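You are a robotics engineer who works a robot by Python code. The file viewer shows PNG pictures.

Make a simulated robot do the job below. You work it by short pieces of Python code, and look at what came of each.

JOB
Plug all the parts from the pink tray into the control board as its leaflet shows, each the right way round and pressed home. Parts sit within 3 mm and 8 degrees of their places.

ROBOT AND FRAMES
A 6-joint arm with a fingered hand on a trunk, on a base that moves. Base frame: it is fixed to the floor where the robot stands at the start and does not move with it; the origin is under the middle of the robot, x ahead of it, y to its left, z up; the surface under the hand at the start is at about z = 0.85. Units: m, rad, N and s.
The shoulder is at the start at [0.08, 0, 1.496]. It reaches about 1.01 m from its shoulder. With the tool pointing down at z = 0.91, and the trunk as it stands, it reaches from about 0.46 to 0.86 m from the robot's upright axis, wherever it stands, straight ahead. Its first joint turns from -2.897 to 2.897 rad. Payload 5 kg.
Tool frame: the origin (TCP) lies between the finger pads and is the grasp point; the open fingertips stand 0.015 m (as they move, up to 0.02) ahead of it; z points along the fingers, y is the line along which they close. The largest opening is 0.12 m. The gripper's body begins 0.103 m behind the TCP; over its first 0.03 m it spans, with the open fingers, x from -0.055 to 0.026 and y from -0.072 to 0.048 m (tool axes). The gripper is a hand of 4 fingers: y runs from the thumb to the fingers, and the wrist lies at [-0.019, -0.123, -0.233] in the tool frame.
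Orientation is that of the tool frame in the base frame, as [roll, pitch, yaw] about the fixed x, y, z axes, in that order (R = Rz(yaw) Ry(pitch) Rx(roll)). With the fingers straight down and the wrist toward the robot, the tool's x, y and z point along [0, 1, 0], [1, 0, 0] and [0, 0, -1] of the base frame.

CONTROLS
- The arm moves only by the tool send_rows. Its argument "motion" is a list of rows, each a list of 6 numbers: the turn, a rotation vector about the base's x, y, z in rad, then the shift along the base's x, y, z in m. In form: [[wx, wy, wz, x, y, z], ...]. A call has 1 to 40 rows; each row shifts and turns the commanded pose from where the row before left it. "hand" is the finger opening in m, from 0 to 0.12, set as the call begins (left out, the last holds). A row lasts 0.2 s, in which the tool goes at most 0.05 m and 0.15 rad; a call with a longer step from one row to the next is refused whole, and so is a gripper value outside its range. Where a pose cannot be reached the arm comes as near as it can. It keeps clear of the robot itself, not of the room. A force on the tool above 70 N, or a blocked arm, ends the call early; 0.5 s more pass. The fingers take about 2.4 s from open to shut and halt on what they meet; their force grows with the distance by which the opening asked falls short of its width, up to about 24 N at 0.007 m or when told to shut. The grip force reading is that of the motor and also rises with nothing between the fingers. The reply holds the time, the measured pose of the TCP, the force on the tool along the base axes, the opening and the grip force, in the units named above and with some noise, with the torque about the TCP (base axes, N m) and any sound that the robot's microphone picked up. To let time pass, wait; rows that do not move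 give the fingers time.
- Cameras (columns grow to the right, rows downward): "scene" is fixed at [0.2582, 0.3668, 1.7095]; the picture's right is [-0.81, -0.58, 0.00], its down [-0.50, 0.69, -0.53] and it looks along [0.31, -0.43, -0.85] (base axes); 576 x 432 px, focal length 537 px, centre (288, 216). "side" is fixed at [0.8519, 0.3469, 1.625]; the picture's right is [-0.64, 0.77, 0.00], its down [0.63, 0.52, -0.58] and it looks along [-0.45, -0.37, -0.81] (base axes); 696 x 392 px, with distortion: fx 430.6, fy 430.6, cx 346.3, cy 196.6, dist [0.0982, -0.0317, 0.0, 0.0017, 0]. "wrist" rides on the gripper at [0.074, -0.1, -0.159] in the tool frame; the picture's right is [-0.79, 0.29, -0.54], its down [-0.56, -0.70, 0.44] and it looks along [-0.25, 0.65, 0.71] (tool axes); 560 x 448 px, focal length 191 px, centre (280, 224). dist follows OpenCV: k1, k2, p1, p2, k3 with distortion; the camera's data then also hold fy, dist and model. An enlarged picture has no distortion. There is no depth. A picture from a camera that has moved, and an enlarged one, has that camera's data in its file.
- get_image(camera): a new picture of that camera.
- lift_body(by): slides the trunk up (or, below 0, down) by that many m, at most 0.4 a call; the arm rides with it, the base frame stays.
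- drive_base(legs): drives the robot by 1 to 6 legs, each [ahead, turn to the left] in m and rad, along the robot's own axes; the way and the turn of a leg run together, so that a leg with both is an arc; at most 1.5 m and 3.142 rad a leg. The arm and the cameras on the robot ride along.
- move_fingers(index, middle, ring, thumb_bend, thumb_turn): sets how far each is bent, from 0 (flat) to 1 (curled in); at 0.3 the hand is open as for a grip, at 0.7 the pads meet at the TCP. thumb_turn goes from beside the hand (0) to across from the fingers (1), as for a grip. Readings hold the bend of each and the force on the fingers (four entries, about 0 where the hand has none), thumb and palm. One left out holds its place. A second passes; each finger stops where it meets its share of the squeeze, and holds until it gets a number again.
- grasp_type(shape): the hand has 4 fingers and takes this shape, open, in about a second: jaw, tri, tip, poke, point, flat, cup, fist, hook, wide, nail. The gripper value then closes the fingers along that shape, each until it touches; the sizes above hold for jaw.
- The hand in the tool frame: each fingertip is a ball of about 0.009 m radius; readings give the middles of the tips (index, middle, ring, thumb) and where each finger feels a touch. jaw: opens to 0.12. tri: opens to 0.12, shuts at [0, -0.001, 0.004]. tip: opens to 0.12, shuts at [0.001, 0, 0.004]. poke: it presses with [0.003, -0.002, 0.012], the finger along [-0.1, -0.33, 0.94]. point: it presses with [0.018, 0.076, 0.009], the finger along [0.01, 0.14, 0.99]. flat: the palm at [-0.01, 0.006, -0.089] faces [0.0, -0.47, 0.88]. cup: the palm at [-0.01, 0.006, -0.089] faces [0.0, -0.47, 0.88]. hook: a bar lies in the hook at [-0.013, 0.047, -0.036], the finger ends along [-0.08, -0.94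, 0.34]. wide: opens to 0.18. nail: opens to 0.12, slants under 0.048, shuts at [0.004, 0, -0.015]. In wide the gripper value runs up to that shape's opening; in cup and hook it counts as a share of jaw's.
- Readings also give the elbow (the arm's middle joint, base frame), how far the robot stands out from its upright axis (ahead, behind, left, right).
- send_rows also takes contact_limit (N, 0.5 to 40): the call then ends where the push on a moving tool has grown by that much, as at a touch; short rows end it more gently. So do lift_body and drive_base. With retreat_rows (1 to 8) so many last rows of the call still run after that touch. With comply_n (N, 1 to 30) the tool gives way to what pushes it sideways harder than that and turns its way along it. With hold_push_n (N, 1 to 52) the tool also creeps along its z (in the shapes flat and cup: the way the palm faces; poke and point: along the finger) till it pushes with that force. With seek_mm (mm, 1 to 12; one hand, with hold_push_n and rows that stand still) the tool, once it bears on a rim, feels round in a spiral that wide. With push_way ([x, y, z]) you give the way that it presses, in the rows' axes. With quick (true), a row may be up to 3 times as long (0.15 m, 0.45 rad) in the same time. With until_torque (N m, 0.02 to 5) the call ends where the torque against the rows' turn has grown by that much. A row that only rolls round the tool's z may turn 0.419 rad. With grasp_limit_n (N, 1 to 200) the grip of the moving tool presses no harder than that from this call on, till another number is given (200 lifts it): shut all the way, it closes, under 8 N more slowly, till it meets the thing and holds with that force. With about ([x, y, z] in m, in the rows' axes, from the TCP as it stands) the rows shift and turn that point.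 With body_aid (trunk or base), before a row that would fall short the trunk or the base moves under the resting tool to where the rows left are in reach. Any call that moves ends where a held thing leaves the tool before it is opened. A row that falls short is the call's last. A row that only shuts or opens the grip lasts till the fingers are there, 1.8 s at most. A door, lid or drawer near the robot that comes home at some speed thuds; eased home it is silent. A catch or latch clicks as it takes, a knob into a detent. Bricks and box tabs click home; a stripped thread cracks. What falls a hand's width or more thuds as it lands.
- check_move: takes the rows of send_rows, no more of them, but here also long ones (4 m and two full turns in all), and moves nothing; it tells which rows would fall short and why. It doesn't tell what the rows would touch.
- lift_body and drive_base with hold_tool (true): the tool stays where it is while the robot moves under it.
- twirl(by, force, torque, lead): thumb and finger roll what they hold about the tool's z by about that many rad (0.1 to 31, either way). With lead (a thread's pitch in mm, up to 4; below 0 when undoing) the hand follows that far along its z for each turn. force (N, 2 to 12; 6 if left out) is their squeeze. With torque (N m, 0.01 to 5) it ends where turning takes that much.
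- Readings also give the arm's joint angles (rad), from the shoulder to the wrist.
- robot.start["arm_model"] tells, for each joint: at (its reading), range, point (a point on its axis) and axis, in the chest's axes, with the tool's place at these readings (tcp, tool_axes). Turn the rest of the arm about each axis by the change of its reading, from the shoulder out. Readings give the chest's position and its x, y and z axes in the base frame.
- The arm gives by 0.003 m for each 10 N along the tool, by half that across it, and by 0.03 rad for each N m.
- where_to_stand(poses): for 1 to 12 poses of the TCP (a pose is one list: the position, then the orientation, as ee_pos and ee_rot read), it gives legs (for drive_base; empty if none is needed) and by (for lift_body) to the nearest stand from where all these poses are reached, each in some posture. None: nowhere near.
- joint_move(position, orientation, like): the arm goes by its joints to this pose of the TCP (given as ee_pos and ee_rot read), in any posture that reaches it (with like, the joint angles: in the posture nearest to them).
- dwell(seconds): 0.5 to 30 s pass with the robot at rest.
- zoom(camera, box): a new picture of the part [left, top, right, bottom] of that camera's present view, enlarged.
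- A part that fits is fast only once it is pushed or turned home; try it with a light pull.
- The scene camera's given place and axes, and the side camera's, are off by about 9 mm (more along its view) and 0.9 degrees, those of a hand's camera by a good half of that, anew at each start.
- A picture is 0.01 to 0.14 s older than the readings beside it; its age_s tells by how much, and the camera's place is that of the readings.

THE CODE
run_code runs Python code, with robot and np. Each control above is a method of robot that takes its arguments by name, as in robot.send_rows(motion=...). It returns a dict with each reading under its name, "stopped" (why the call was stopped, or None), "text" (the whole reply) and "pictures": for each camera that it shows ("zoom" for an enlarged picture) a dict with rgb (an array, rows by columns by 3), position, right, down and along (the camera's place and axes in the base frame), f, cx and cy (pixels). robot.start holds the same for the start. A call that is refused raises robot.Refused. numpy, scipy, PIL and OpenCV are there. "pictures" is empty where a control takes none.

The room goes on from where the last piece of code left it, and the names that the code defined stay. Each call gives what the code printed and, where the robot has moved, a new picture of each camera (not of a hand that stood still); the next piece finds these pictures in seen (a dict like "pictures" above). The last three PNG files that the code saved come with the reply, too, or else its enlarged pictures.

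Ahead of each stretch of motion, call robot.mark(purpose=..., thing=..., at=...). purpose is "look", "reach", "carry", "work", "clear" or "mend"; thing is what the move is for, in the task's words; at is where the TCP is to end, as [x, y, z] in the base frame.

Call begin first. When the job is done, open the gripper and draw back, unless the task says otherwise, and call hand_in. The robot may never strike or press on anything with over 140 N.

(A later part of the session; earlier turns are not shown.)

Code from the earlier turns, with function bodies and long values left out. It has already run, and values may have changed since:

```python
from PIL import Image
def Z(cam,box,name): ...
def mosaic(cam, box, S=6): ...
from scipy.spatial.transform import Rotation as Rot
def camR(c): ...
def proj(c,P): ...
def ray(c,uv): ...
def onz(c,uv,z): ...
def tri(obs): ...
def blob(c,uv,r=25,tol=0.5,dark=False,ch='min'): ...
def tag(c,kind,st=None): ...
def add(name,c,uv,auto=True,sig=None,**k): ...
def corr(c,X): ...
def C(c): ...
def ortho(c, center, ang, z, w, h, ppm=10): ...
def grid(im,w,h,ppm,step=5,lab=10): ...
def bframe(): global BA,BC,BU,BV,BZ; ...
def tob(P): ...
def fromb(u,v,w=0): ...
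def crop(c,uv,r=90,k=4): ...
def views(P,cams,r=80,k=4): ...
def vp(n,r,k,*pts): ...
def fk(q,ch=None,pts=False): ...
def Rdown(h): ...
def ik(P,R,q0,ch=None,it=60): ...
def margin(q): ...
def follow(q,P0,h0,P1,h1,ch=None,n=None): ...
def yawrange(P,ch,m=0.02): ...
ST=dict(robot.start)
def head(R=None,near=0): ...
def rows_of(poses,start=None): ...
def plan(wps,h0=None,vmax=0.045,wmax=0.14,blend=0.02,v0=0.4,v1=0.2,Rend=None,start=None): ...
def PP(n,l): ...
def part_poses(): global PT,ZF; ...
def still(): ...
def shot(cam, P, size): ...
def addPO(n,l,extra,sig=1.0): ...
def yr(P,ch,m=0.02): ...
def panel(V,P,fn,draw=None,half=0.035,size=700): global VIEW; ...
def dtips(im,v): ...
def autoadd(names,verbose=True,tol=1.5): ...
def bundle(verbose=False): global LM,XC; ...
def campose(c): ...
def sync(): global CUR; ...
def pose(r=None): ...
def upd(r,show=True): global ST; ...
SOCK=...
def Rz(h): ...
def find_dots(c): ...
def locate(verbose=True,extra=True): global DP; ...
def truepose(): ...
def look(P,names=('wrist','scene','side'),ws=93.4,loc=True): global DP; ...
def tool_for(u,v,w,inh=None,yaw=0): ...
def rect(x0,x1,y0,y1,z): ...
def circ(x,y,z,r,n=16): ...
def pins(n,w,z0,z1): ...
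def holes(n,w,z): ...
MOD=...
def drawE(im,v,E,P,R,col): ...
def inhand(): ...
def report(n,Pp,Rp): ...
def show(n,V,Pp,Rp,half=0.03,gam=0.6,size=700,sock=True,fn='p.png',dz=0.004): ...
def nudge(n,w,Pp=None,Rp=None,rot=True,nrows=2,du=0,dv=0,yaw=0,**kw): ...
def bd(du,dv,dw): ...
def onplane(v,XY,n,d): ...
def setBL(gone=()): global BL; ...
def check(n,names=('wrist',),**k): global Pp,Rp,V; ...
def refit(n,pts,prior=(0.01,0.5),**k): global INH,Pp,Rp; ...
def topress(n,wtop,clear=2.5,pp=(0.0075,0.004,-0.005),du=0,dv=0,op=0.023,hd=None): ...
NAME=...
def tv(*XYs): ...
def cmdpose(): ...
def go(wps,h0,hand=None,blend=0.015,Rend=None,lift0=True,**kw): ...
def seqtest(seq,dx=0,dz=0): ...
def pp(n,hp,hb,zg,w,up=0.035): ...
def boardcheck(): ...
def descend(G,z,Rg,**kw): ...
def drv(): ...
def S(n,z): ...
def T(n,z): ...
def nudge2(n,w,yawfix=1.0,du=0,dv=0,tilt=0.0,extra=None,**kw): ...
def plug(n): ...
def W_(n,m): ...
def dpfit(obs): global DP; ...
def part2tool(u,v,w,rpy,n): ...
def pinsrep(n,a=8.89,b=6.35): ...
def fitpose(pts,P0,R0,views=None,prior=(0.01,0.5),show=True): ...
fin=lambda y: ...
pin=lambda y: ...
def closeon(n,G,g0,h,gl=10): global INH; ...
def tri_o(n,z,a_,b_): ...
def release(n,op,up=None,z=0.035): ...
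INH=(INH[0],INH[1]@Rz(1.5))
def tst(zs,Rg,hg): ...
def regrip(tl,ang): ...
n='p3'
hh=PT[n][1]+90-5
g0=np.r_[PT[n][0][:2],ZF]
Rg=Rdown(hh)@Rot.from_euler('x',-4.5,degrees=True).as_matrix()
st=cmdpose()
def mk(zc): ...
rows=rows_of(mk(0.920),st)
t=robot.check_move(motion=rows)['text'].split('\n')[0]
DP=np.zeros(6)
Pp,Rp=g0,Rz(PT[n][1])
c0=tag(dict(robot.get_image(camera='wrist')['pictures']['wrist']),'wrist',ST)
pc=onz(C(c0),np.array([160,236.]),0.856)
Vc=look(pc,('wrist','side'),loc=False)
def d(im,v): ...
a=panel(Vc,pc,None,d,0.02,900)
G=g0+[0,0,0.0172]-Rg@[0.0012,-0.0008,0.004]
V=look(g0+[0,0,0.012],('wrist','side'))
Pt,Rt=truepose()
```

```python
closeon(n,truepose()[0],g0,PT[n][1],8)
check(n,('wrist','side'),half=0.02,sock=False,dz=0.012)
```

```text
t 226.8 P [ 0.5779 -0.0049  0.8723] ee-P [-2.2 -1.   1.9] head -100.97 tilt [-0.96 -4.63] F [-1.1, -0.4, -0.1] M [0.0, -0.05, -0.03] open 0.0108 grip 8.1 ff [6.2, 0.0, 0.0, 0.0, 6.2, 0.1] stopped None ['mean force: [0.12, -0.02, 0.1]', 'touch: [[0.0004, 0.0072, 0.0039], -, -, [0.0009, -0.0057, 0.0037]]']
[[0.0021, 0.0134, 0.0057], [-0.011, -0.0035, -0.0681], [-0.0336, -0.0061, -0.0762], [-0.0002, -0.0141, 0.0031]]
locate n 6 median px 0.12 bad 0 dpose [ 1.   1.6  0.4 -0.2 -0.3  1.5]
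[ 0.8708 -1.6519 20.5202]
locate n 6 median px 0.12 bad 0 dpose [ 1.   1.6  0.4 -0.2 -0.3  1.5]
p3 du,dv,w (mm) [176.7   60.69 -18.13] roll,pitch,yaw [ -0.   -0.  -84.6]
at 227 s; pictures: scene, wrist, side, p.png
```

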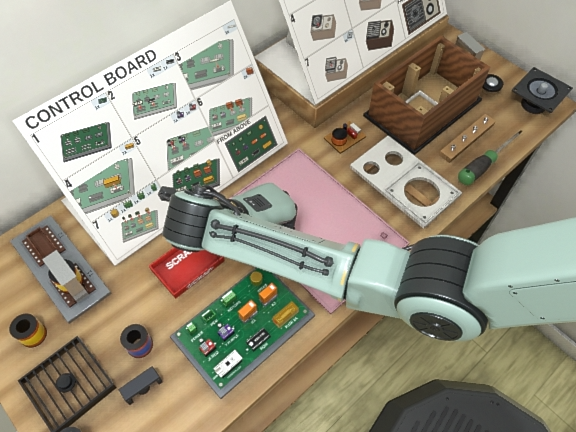

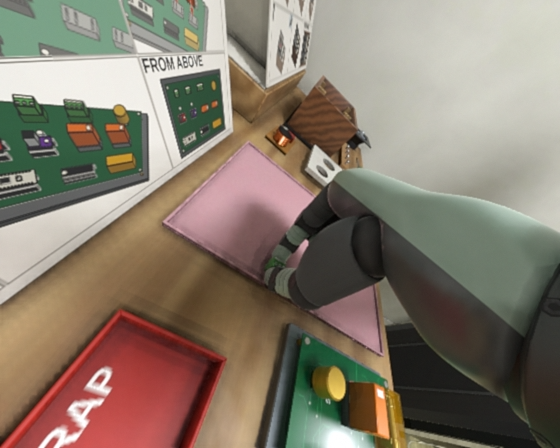

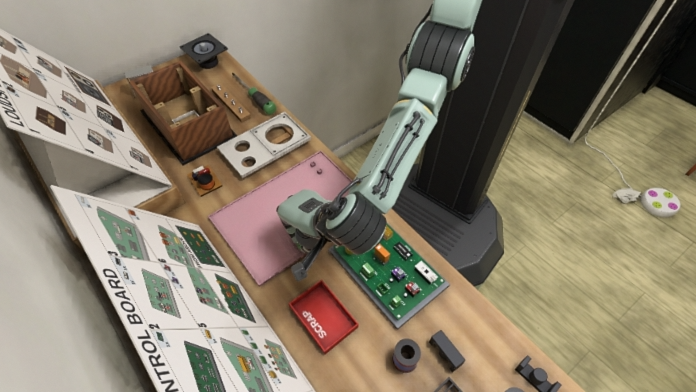

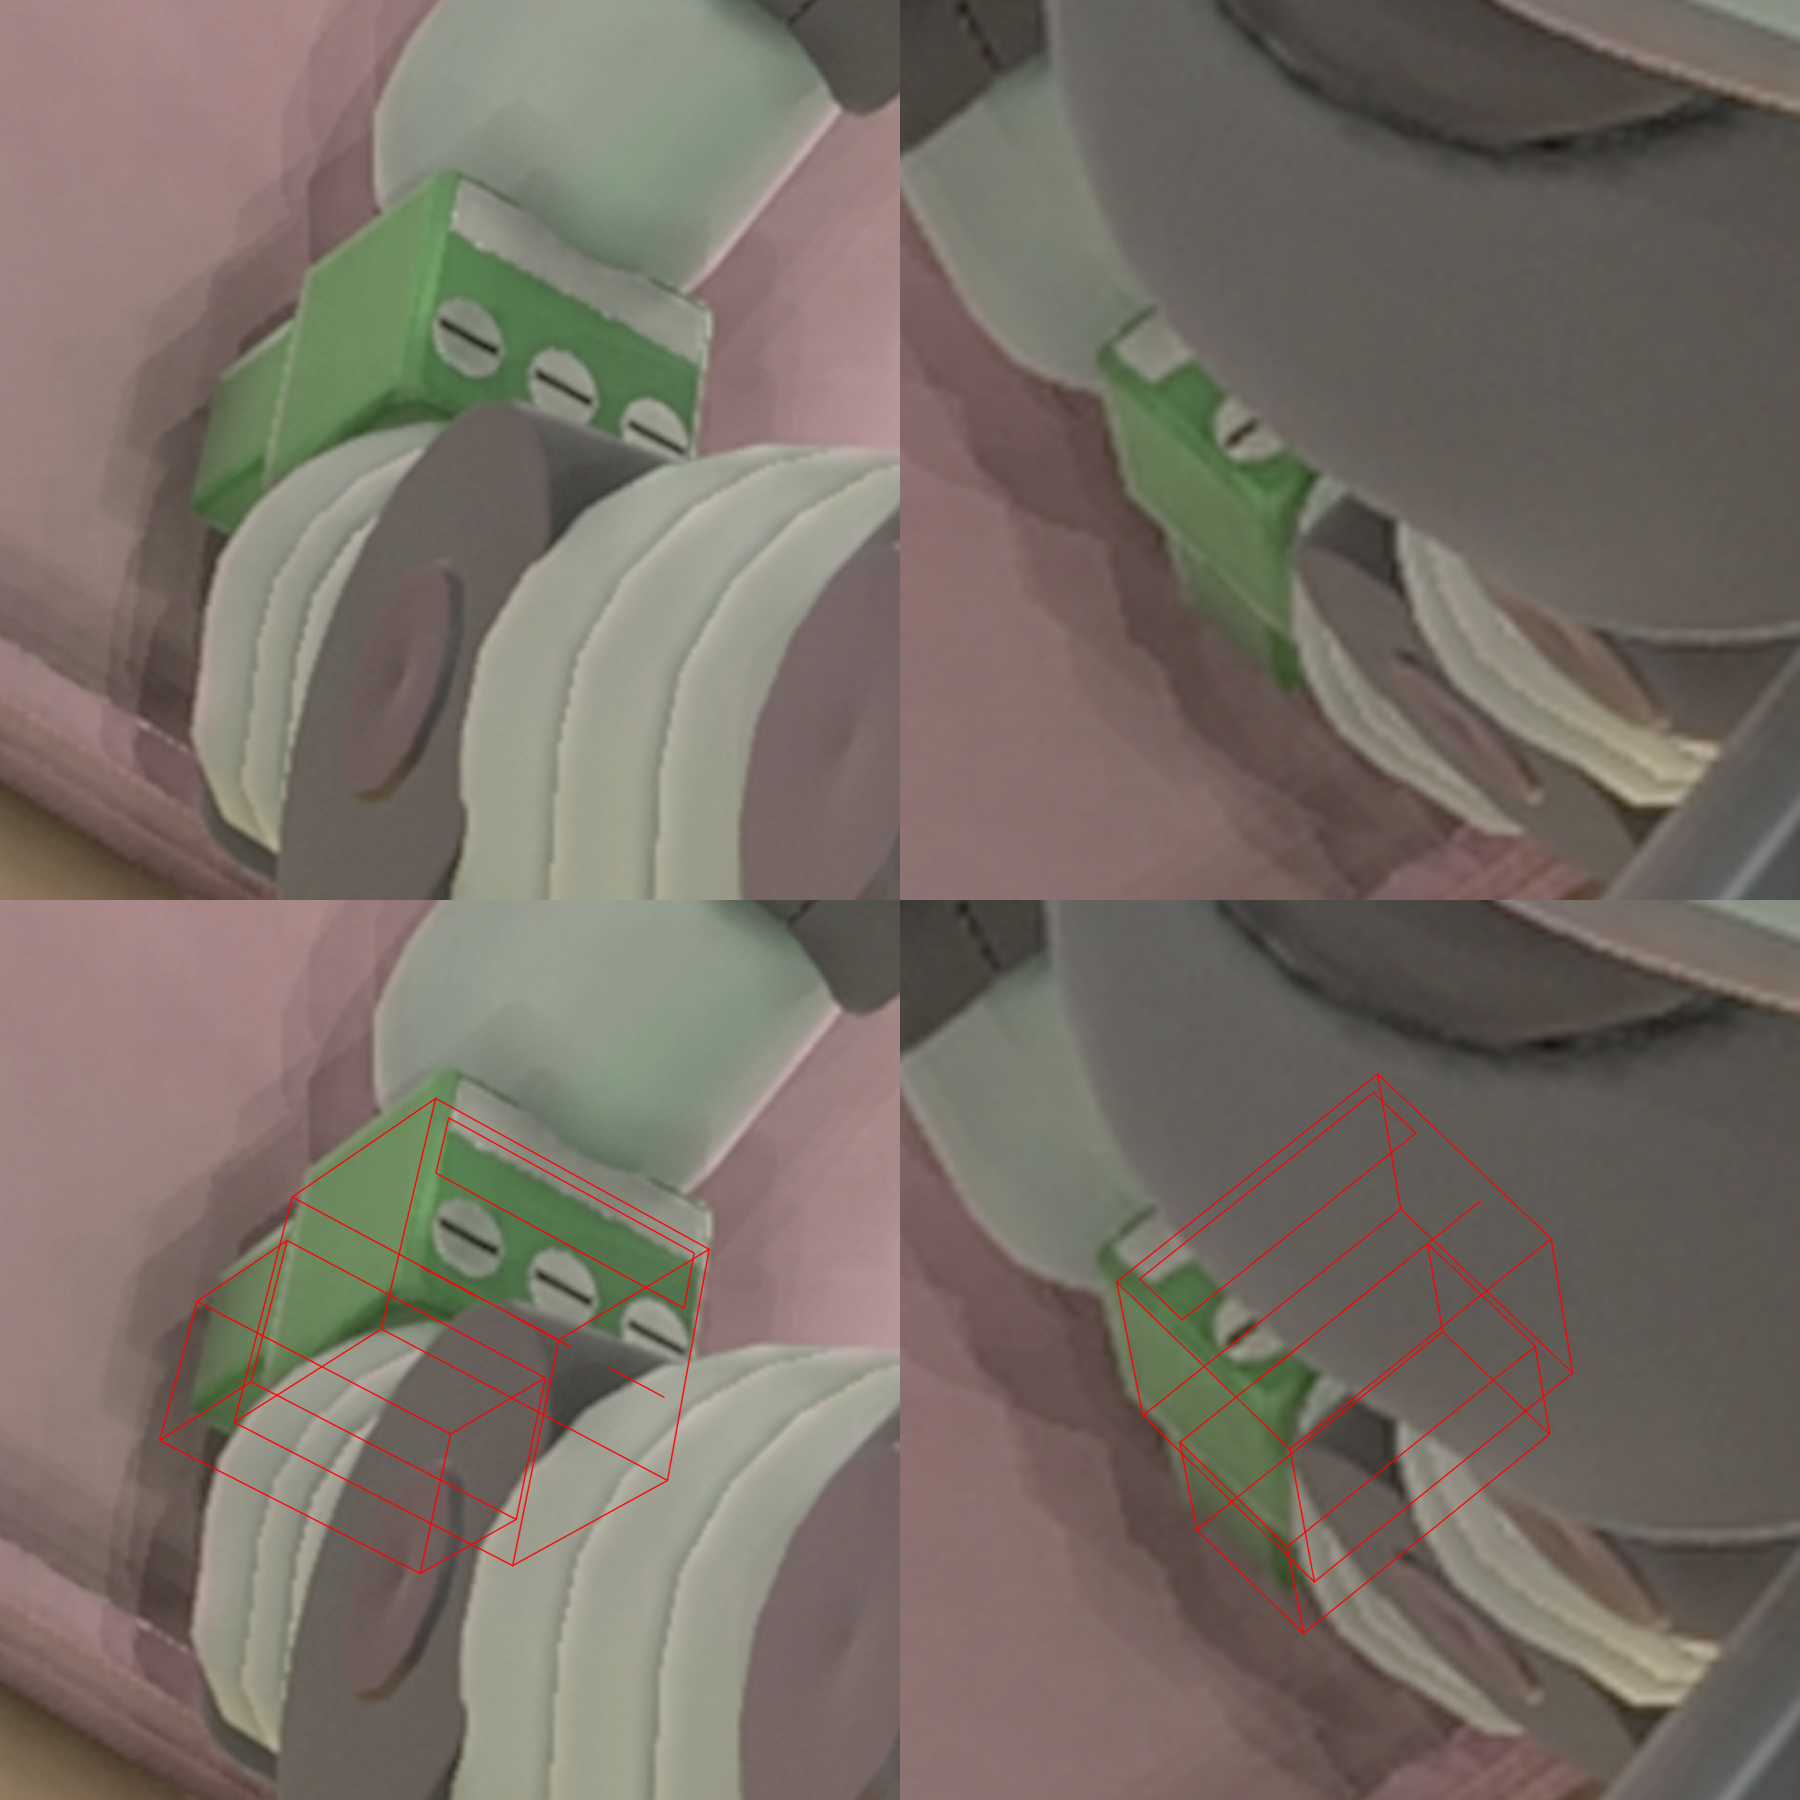

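```python
z=20.2
pts=[((-5.08,-2.35,z),(468,337)),((0,-2.35,z),(564,387)),((5.08,-2.35,z),(657,436)),((-6.82,5.25,20.1),(463,178)),((-6.82,2.35,20.1),(452,231)),((6.82,5.25,20.1),(707,311)),((6.82,2.35,20.1),(699,364)),
((-7.5,5.75,8.3),(309,272)),((-7.5,5.75,8.3),(-7.5,-5.75,8.3),(267,470)),((-7.2,-3.6,1.5),(193,507)),((-7.2,3.6,1.5),(222,377)),
((-5.08,-2.35,z),(1246,430)),((-6.82,5.25,20.1),(1115,343)),((-6.82,2.35,20.1),(1156,381)),((-7.5,5.75,8.3),(1131,493)),((-7.2,-3.6,1.5),(1292,690))]
refit(n,pts,half=0.02,dz=0.012,sock=False)
G,Rg=tool_for(*SOCK[n],13.5);hg=head(Rg,near=-15);print(G,hg,np.degrees(Rg[:2,2]))
st=cmdpose();ps=plan([(np.r_[st[0][:2],0.921],-95),(np.r_[G[:2],0.932],hg-3),(G,hg)],h0=-101,blend=0.02,start=st,Rend=Rg)
for p,r in ps: print(p.round(4),tob(p).round(0),round(head(r,near=-60),1),np.degrees(r[:2,2]).round(1))
print(robot.check_move(motion=rows_of(ps+[(G-[0,0,0.025],Rg)],st))['text'].split('\n')[0][:300])
```

```text
fit P [ 0.5783 -0.0063  0.8537] rpy [ -3.8   0.  174.1] res [2, -1, 0, -1, 0, 0, -1, 1, 1, 0, -1, 1, 0, 1, -2, 3, -1, 3, 1, 3, -1, 5, -9, -4, 3, -3, 3, -2, -2, -2, 1]
p3 du,dv,w (mm) [177.54  60.59 -17.62] roll,pitch,yaw [ -3.8   0.  -84.3]
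INH [ 0.7649 -0.7708 20.0765]
[0.5521 0.1797 0.9048] -16.677040151451884 [ 8.1664 -2.3085]
[ 0.5777 -0.0053  0.8908] [142. 104.  19.] -98.8 [-0.9 -4.7]
[ 0.5771 -0.0006  0.9159] [137. 102.  45.] -93.8 [-0.5 -5.1]
[0.5747 0.0164 0.9223] [121.  97.  51.] -86.2 [ 0.3 -5.4]
[0.5722 0.035  0.9234] [103.  90.  52.] -78.6 [ 1.1 -5.6]
[0.5696 0.0536 0.9245] [86. 84. 53.] -71.0 [ 1.9 -5.8]
[0.567  0.0722 0.9256] [68. 78. 54.] -63.4 [ 2.8 -5.7]
[0.5644 0.0909 0.9267] [50. 72. 55.] -55.8 [ 3.8 -5.6]
[0.5618 0.1095 0.9278] [32. 65. 57.] -48.3 [ 4.7 -5.3]
[0.5593 0.1281 0.9289] [15. 59. 58.] -40.7 [ 5.6 -4.8]
[0.5567 0.1467 0.93  ] [-3. 53. 59.] -33.1 [ 6.5 -4.2]
[0.5543 0.1644 0.9309] [-20.  47.  60.] -25.9 [ 7.3 -3.4]
[0.5526 0.1762 0.9271] [-31.  43.  56.] -20.6 [ 7.8 -2.8]
[0.5521 0.1797 0.9133] [-34.  42.  42.] -17.6 [ 8.1 -2.4]
[0.5521 0.1797 0.9048] [-34.  42.  33.] -16.7 [ 8.2 -2.3]
every row is in reach
at 227 s; pictures: scene, wrist, side, p.png
```

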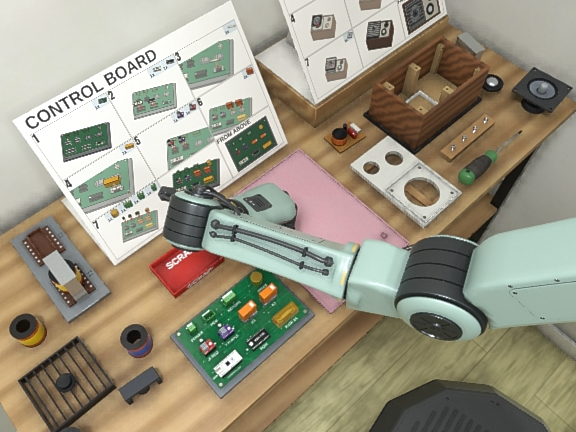

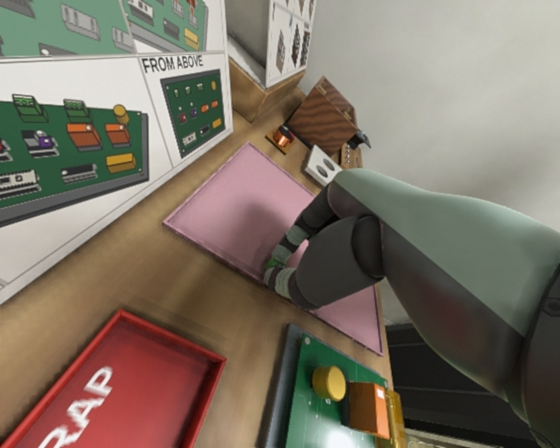

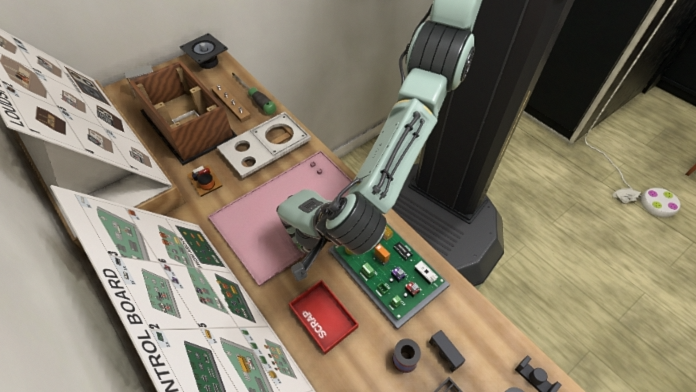

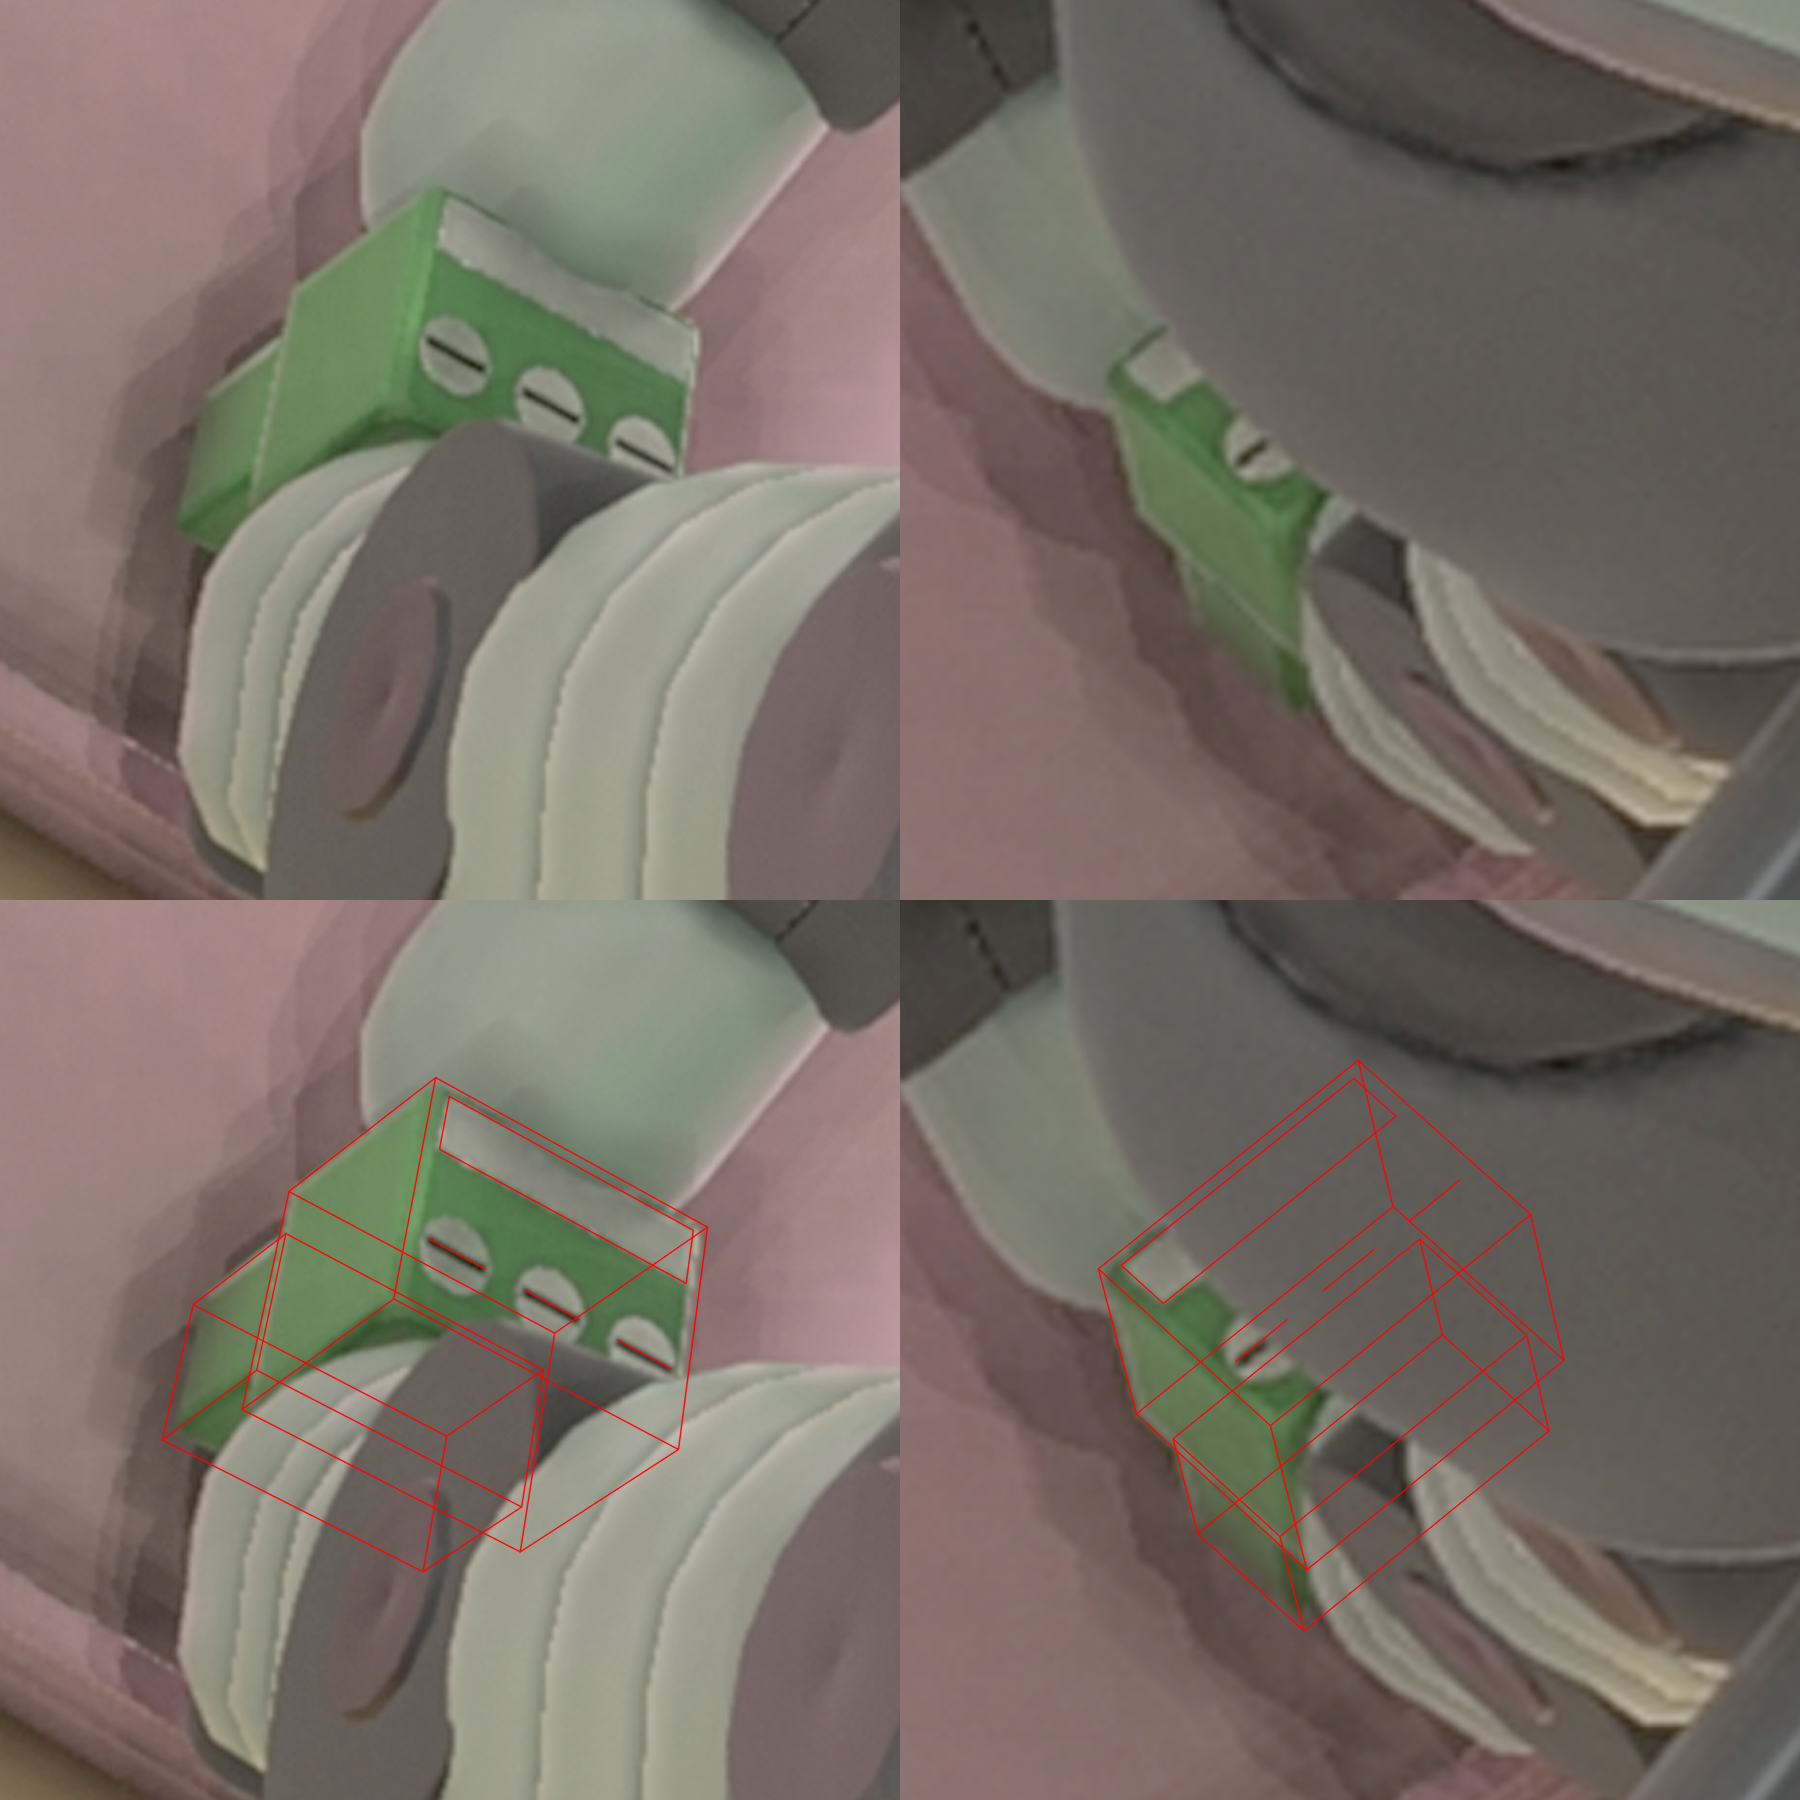

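```python
R0=Rdown(hg);Rh=R0@Rot.from_rotvec(Rot.from_matrix(R0.T@Rg).as_rotvec()*0.88).as_matrix()
G=fromb(*SOCK[n],13.0)-Rh@INH[0];Pt,Rt=truepose()
robot.mark(purpose='carry',thing=NAME[n],at=(G-[0,0,0.007]).tolist())
go([(np.r_[Pt[:2],0.921],-95),(np.r_[G[:2],0.932],hg-3),(G,hg)],-101,blend=0.02,Rend=Rh)
check(n,('wrist','scene','side'),half=0.024,dz=0.006)
print(SOCK['pur'],[m for m in MOD['pur'] if m[0][2]>20][:4])
```

```text
14 rows every row is in reach
t 230.0 P [0.5519 0.1782 0.9028] ee-P [-1.1 -1.4  2.3] head -17.12 tilt [ 6.87 -2.07] F [-0.2, 0.1, -0.2] M [-0.01, 0.03, -0.02] open 0.0108 grip 7.8 ff [6.2, 0.0, 0.0, 0.0, 6.2, 0.0] stopped None ['touch: [[0.0012, 0.0072, 0.0038], -, -, [0.0009, -0.0056, 0.0039]]']
locate n 20 median px 0.18 bad 1 dpose [-1.2  0.2  1.1  0.6 -0.4  1.3]
p3 du,dv,w (mm) [ 1.83  0.24 12.77] roll,pitch,yaw [-1.3 -0.  -0.4]
(-32, 3) [((-8.5, -4.5, 21.2), (0.5, -4.5, 21.2)), ((0.5, -4.5, 21.2), (0.5, 4.5, 21.2)), ((0.5, 4.5, 21.2), (-8.5, 4.5, 21.2)), ((-8.5, 4.5, 21.2), (-8.5, -4.5, 21.2))]
at 230 s; pictures: scene, wrist, side, p.png
```

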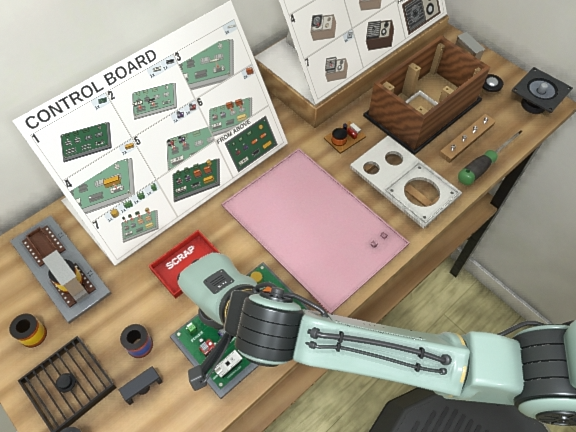

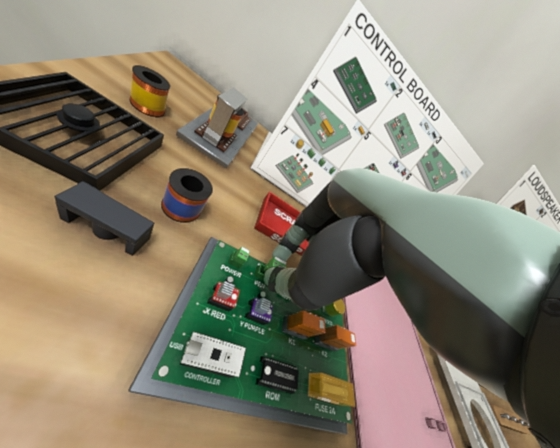

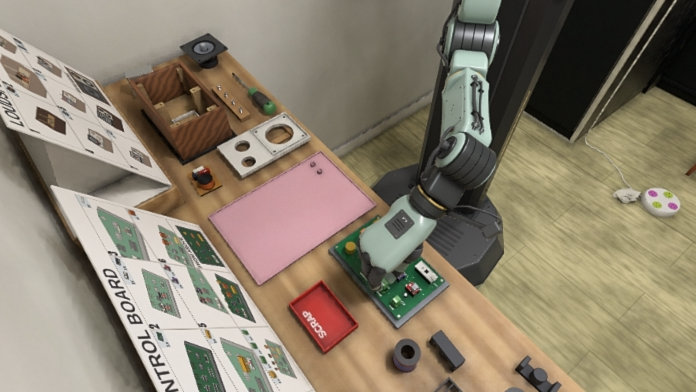

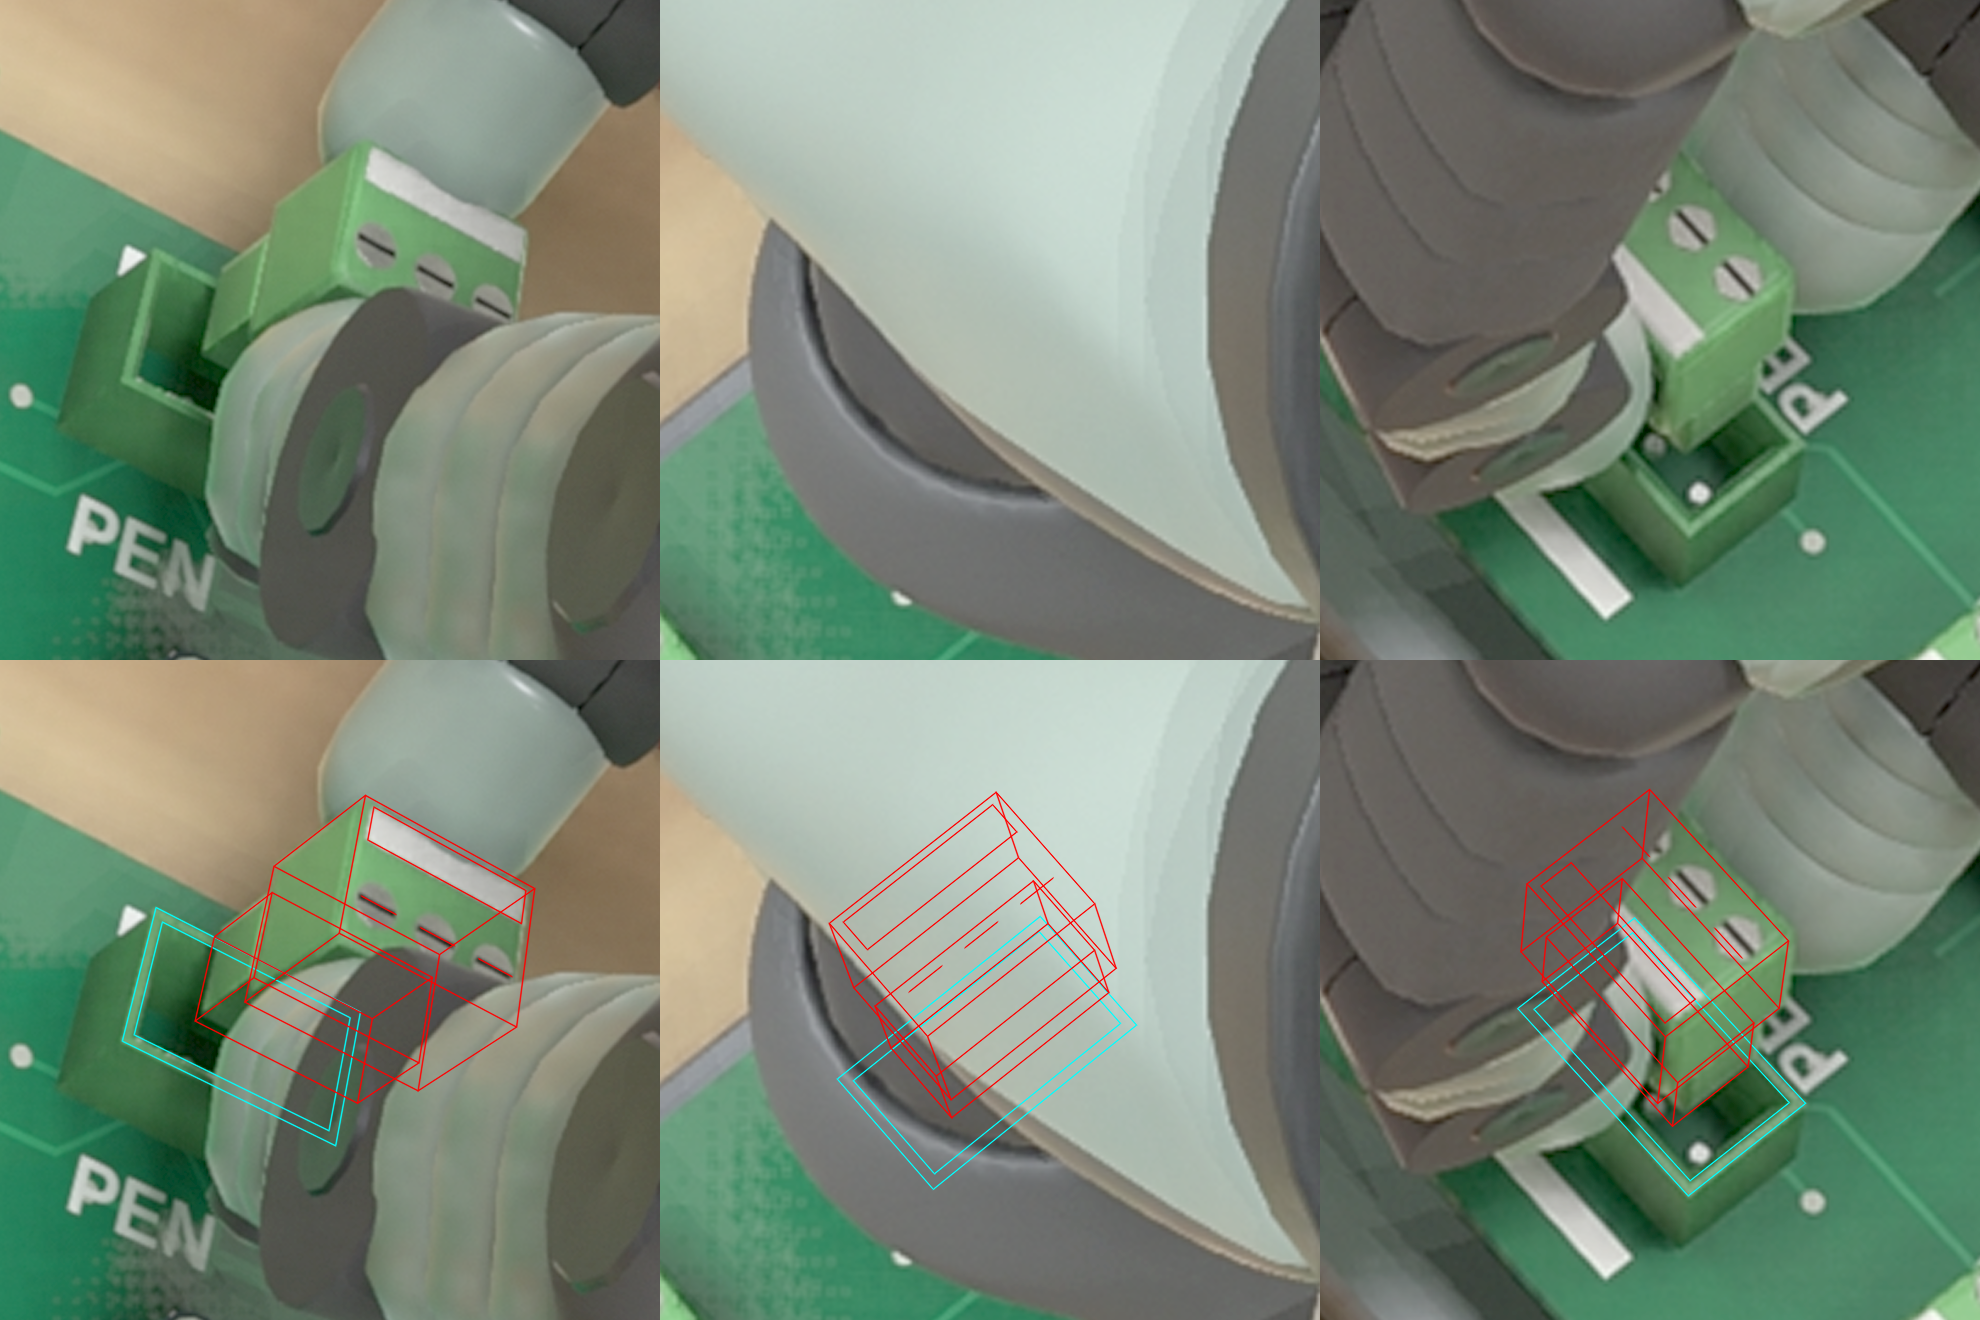

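```python
robot.mark(purpose='work',thing=NAME[n],at=(truepose()[0]+np.array(bd(-1.85,0,-7)[3:])).tolist())
upd(robot.send_rows(motion=[bd(-1.5,-0.1,-0.3),bd(-0.35,0,-1.7),bd(0,0,-2.5),bd(0,0,-2.5),bd(0,0,-2.0)],contact_limit=6))
check(n,('wrist','side'),half=0.02,dz=0.008)
```

```text
t 231.3 P [0.5527 0.181  0.8977] ee-P [-1.  -1.5 -0.1] head -17.06 tilt [ 7.12 -1.79] F [-1.0, -0.7, 6.1] M [-0.01, -0.01, 0.01] open 0.0115 grip 8.1 ff [7.3, 0.0, 0.1, 0.0, 7.4, 0.0] stopped None ['touch: [[0.0005, 0.0068, 0.0036], -, -, [0.0004, -0.0063, 0.0039]]']
locate n 19 median px 0.20 bad 1 dpose [-2.8  0.2 -1.7 -0.  -1.4  0.3]
p3 du,dv,w (mm) [-0.11  0.17  6.73] roll,pitch,yaw [-1.1  0.2 -0.4]
at 231 s; pictures: scene, wrist, side, p.png
```

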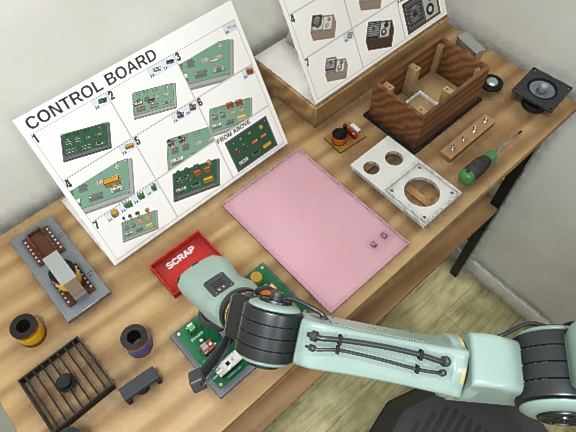

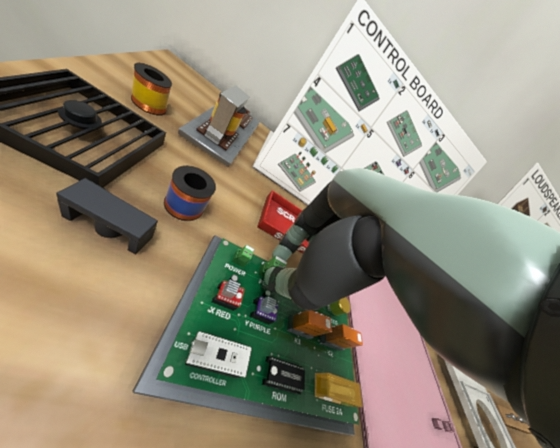

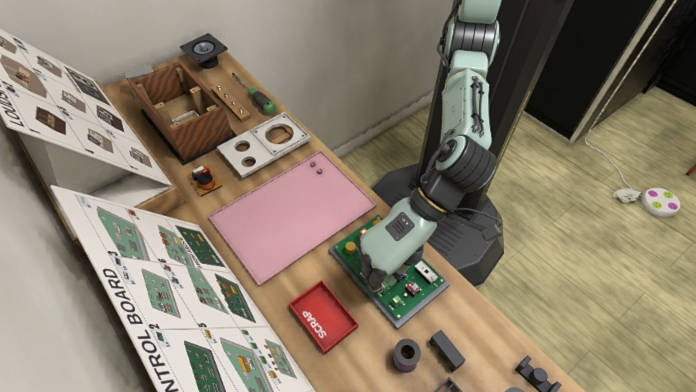

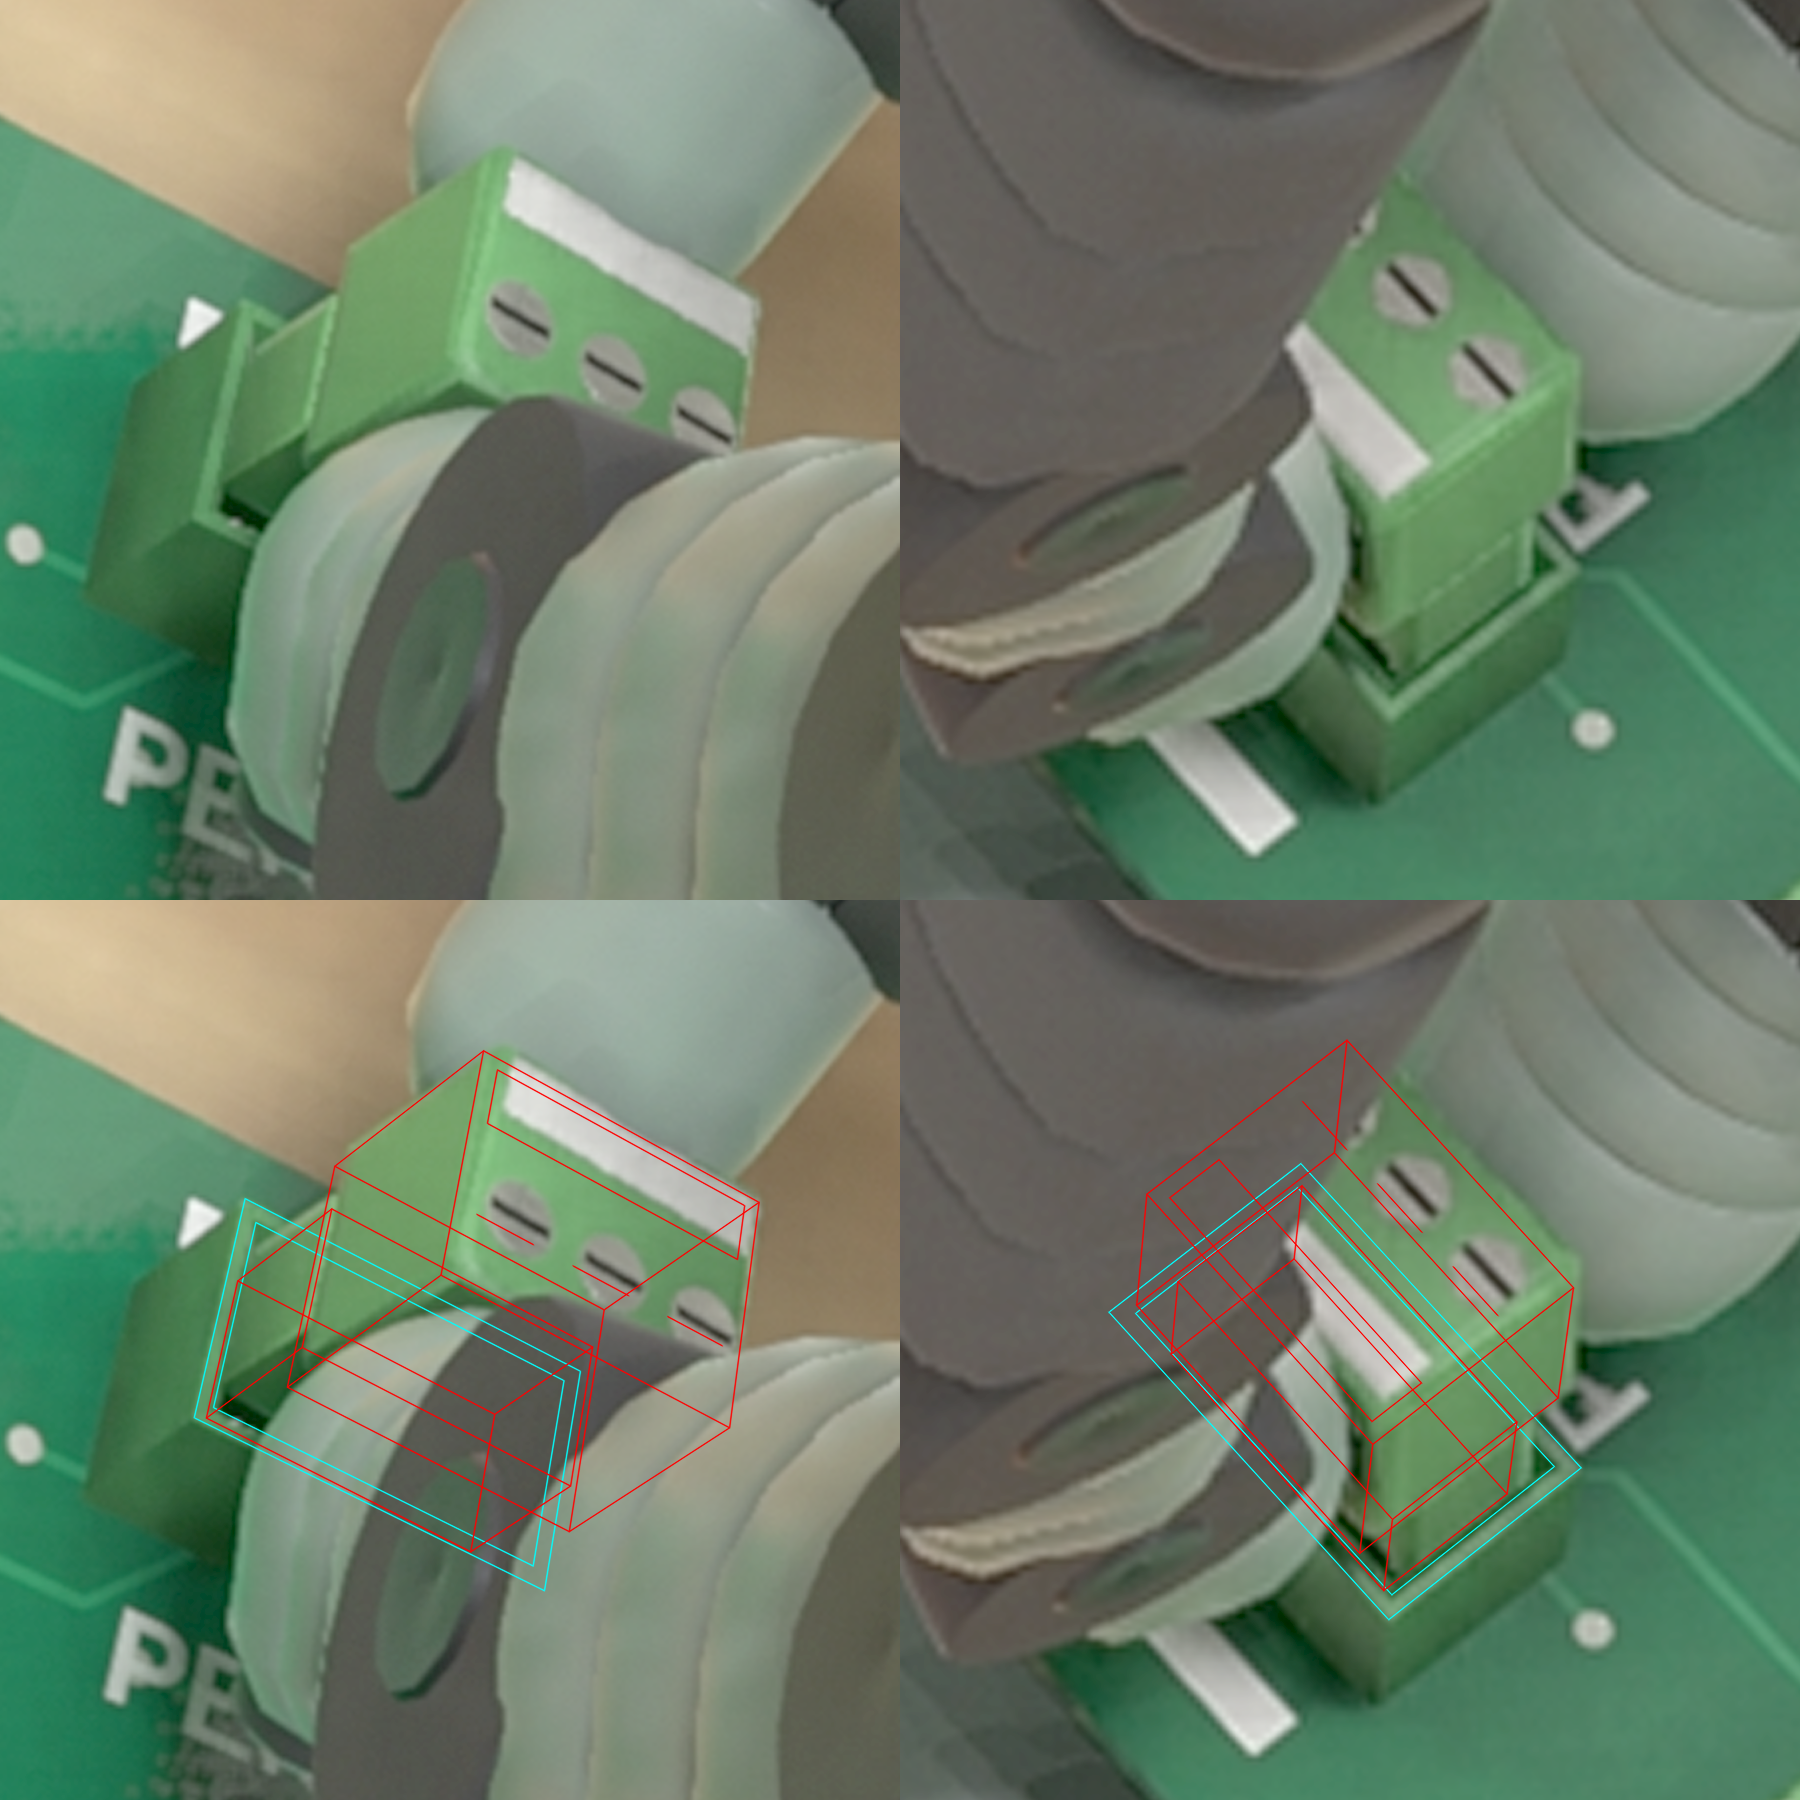

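```python
z=20.2
pts=[((-5.08,-2.35,z),(520,318)),((0,-2.35,z),(613,373)),((5.08,-2.35,z),(703,427)),((-6.82,5.25,20.1),(516,156)),((-6.82,2.35,20.1),(504,210)),((6.82,5.25,20.1),(756,303)),((6.82,2.35,20.1),(747,357)),
((-7.5,5.75,8.3),(351,246)),((-7.5,-5.75,8.3),(305,467)),
((-5.08,-2.35,z),(1488,373)),((0,-2.35,z),(1413,290)),((-6.82,5.25,20.1),(1384,499)),((-6.82,2.35,20.1),(1432,462)),((-7.5,-5.75,8.3),(1571,480)),((-7.5,5.75,8.3),(1375,632))]
refit(n,pts,half=0.02,dz=0.008)
```

```text
fit P [0.5546 0.1808 0.8796] rpy [  -0.6    2.1 -102.7] res [2, 1, 2, 1, 4, 0, 1, 2, 2, 2, 3, -1, 4, -1, 0, 4, -4, -1, 1, 1, 1, 1, 0, 3, 2, 2, 1, 7, 1, 3]
p3 du,dv,w (mm) [-1.02 -0.12  8.29] roll,pitch,yaw [-0.6  2.1 -1.2]
INH [ 1.6426 -0.9397 18.4829]
at 231 s; pictures: p.png
```

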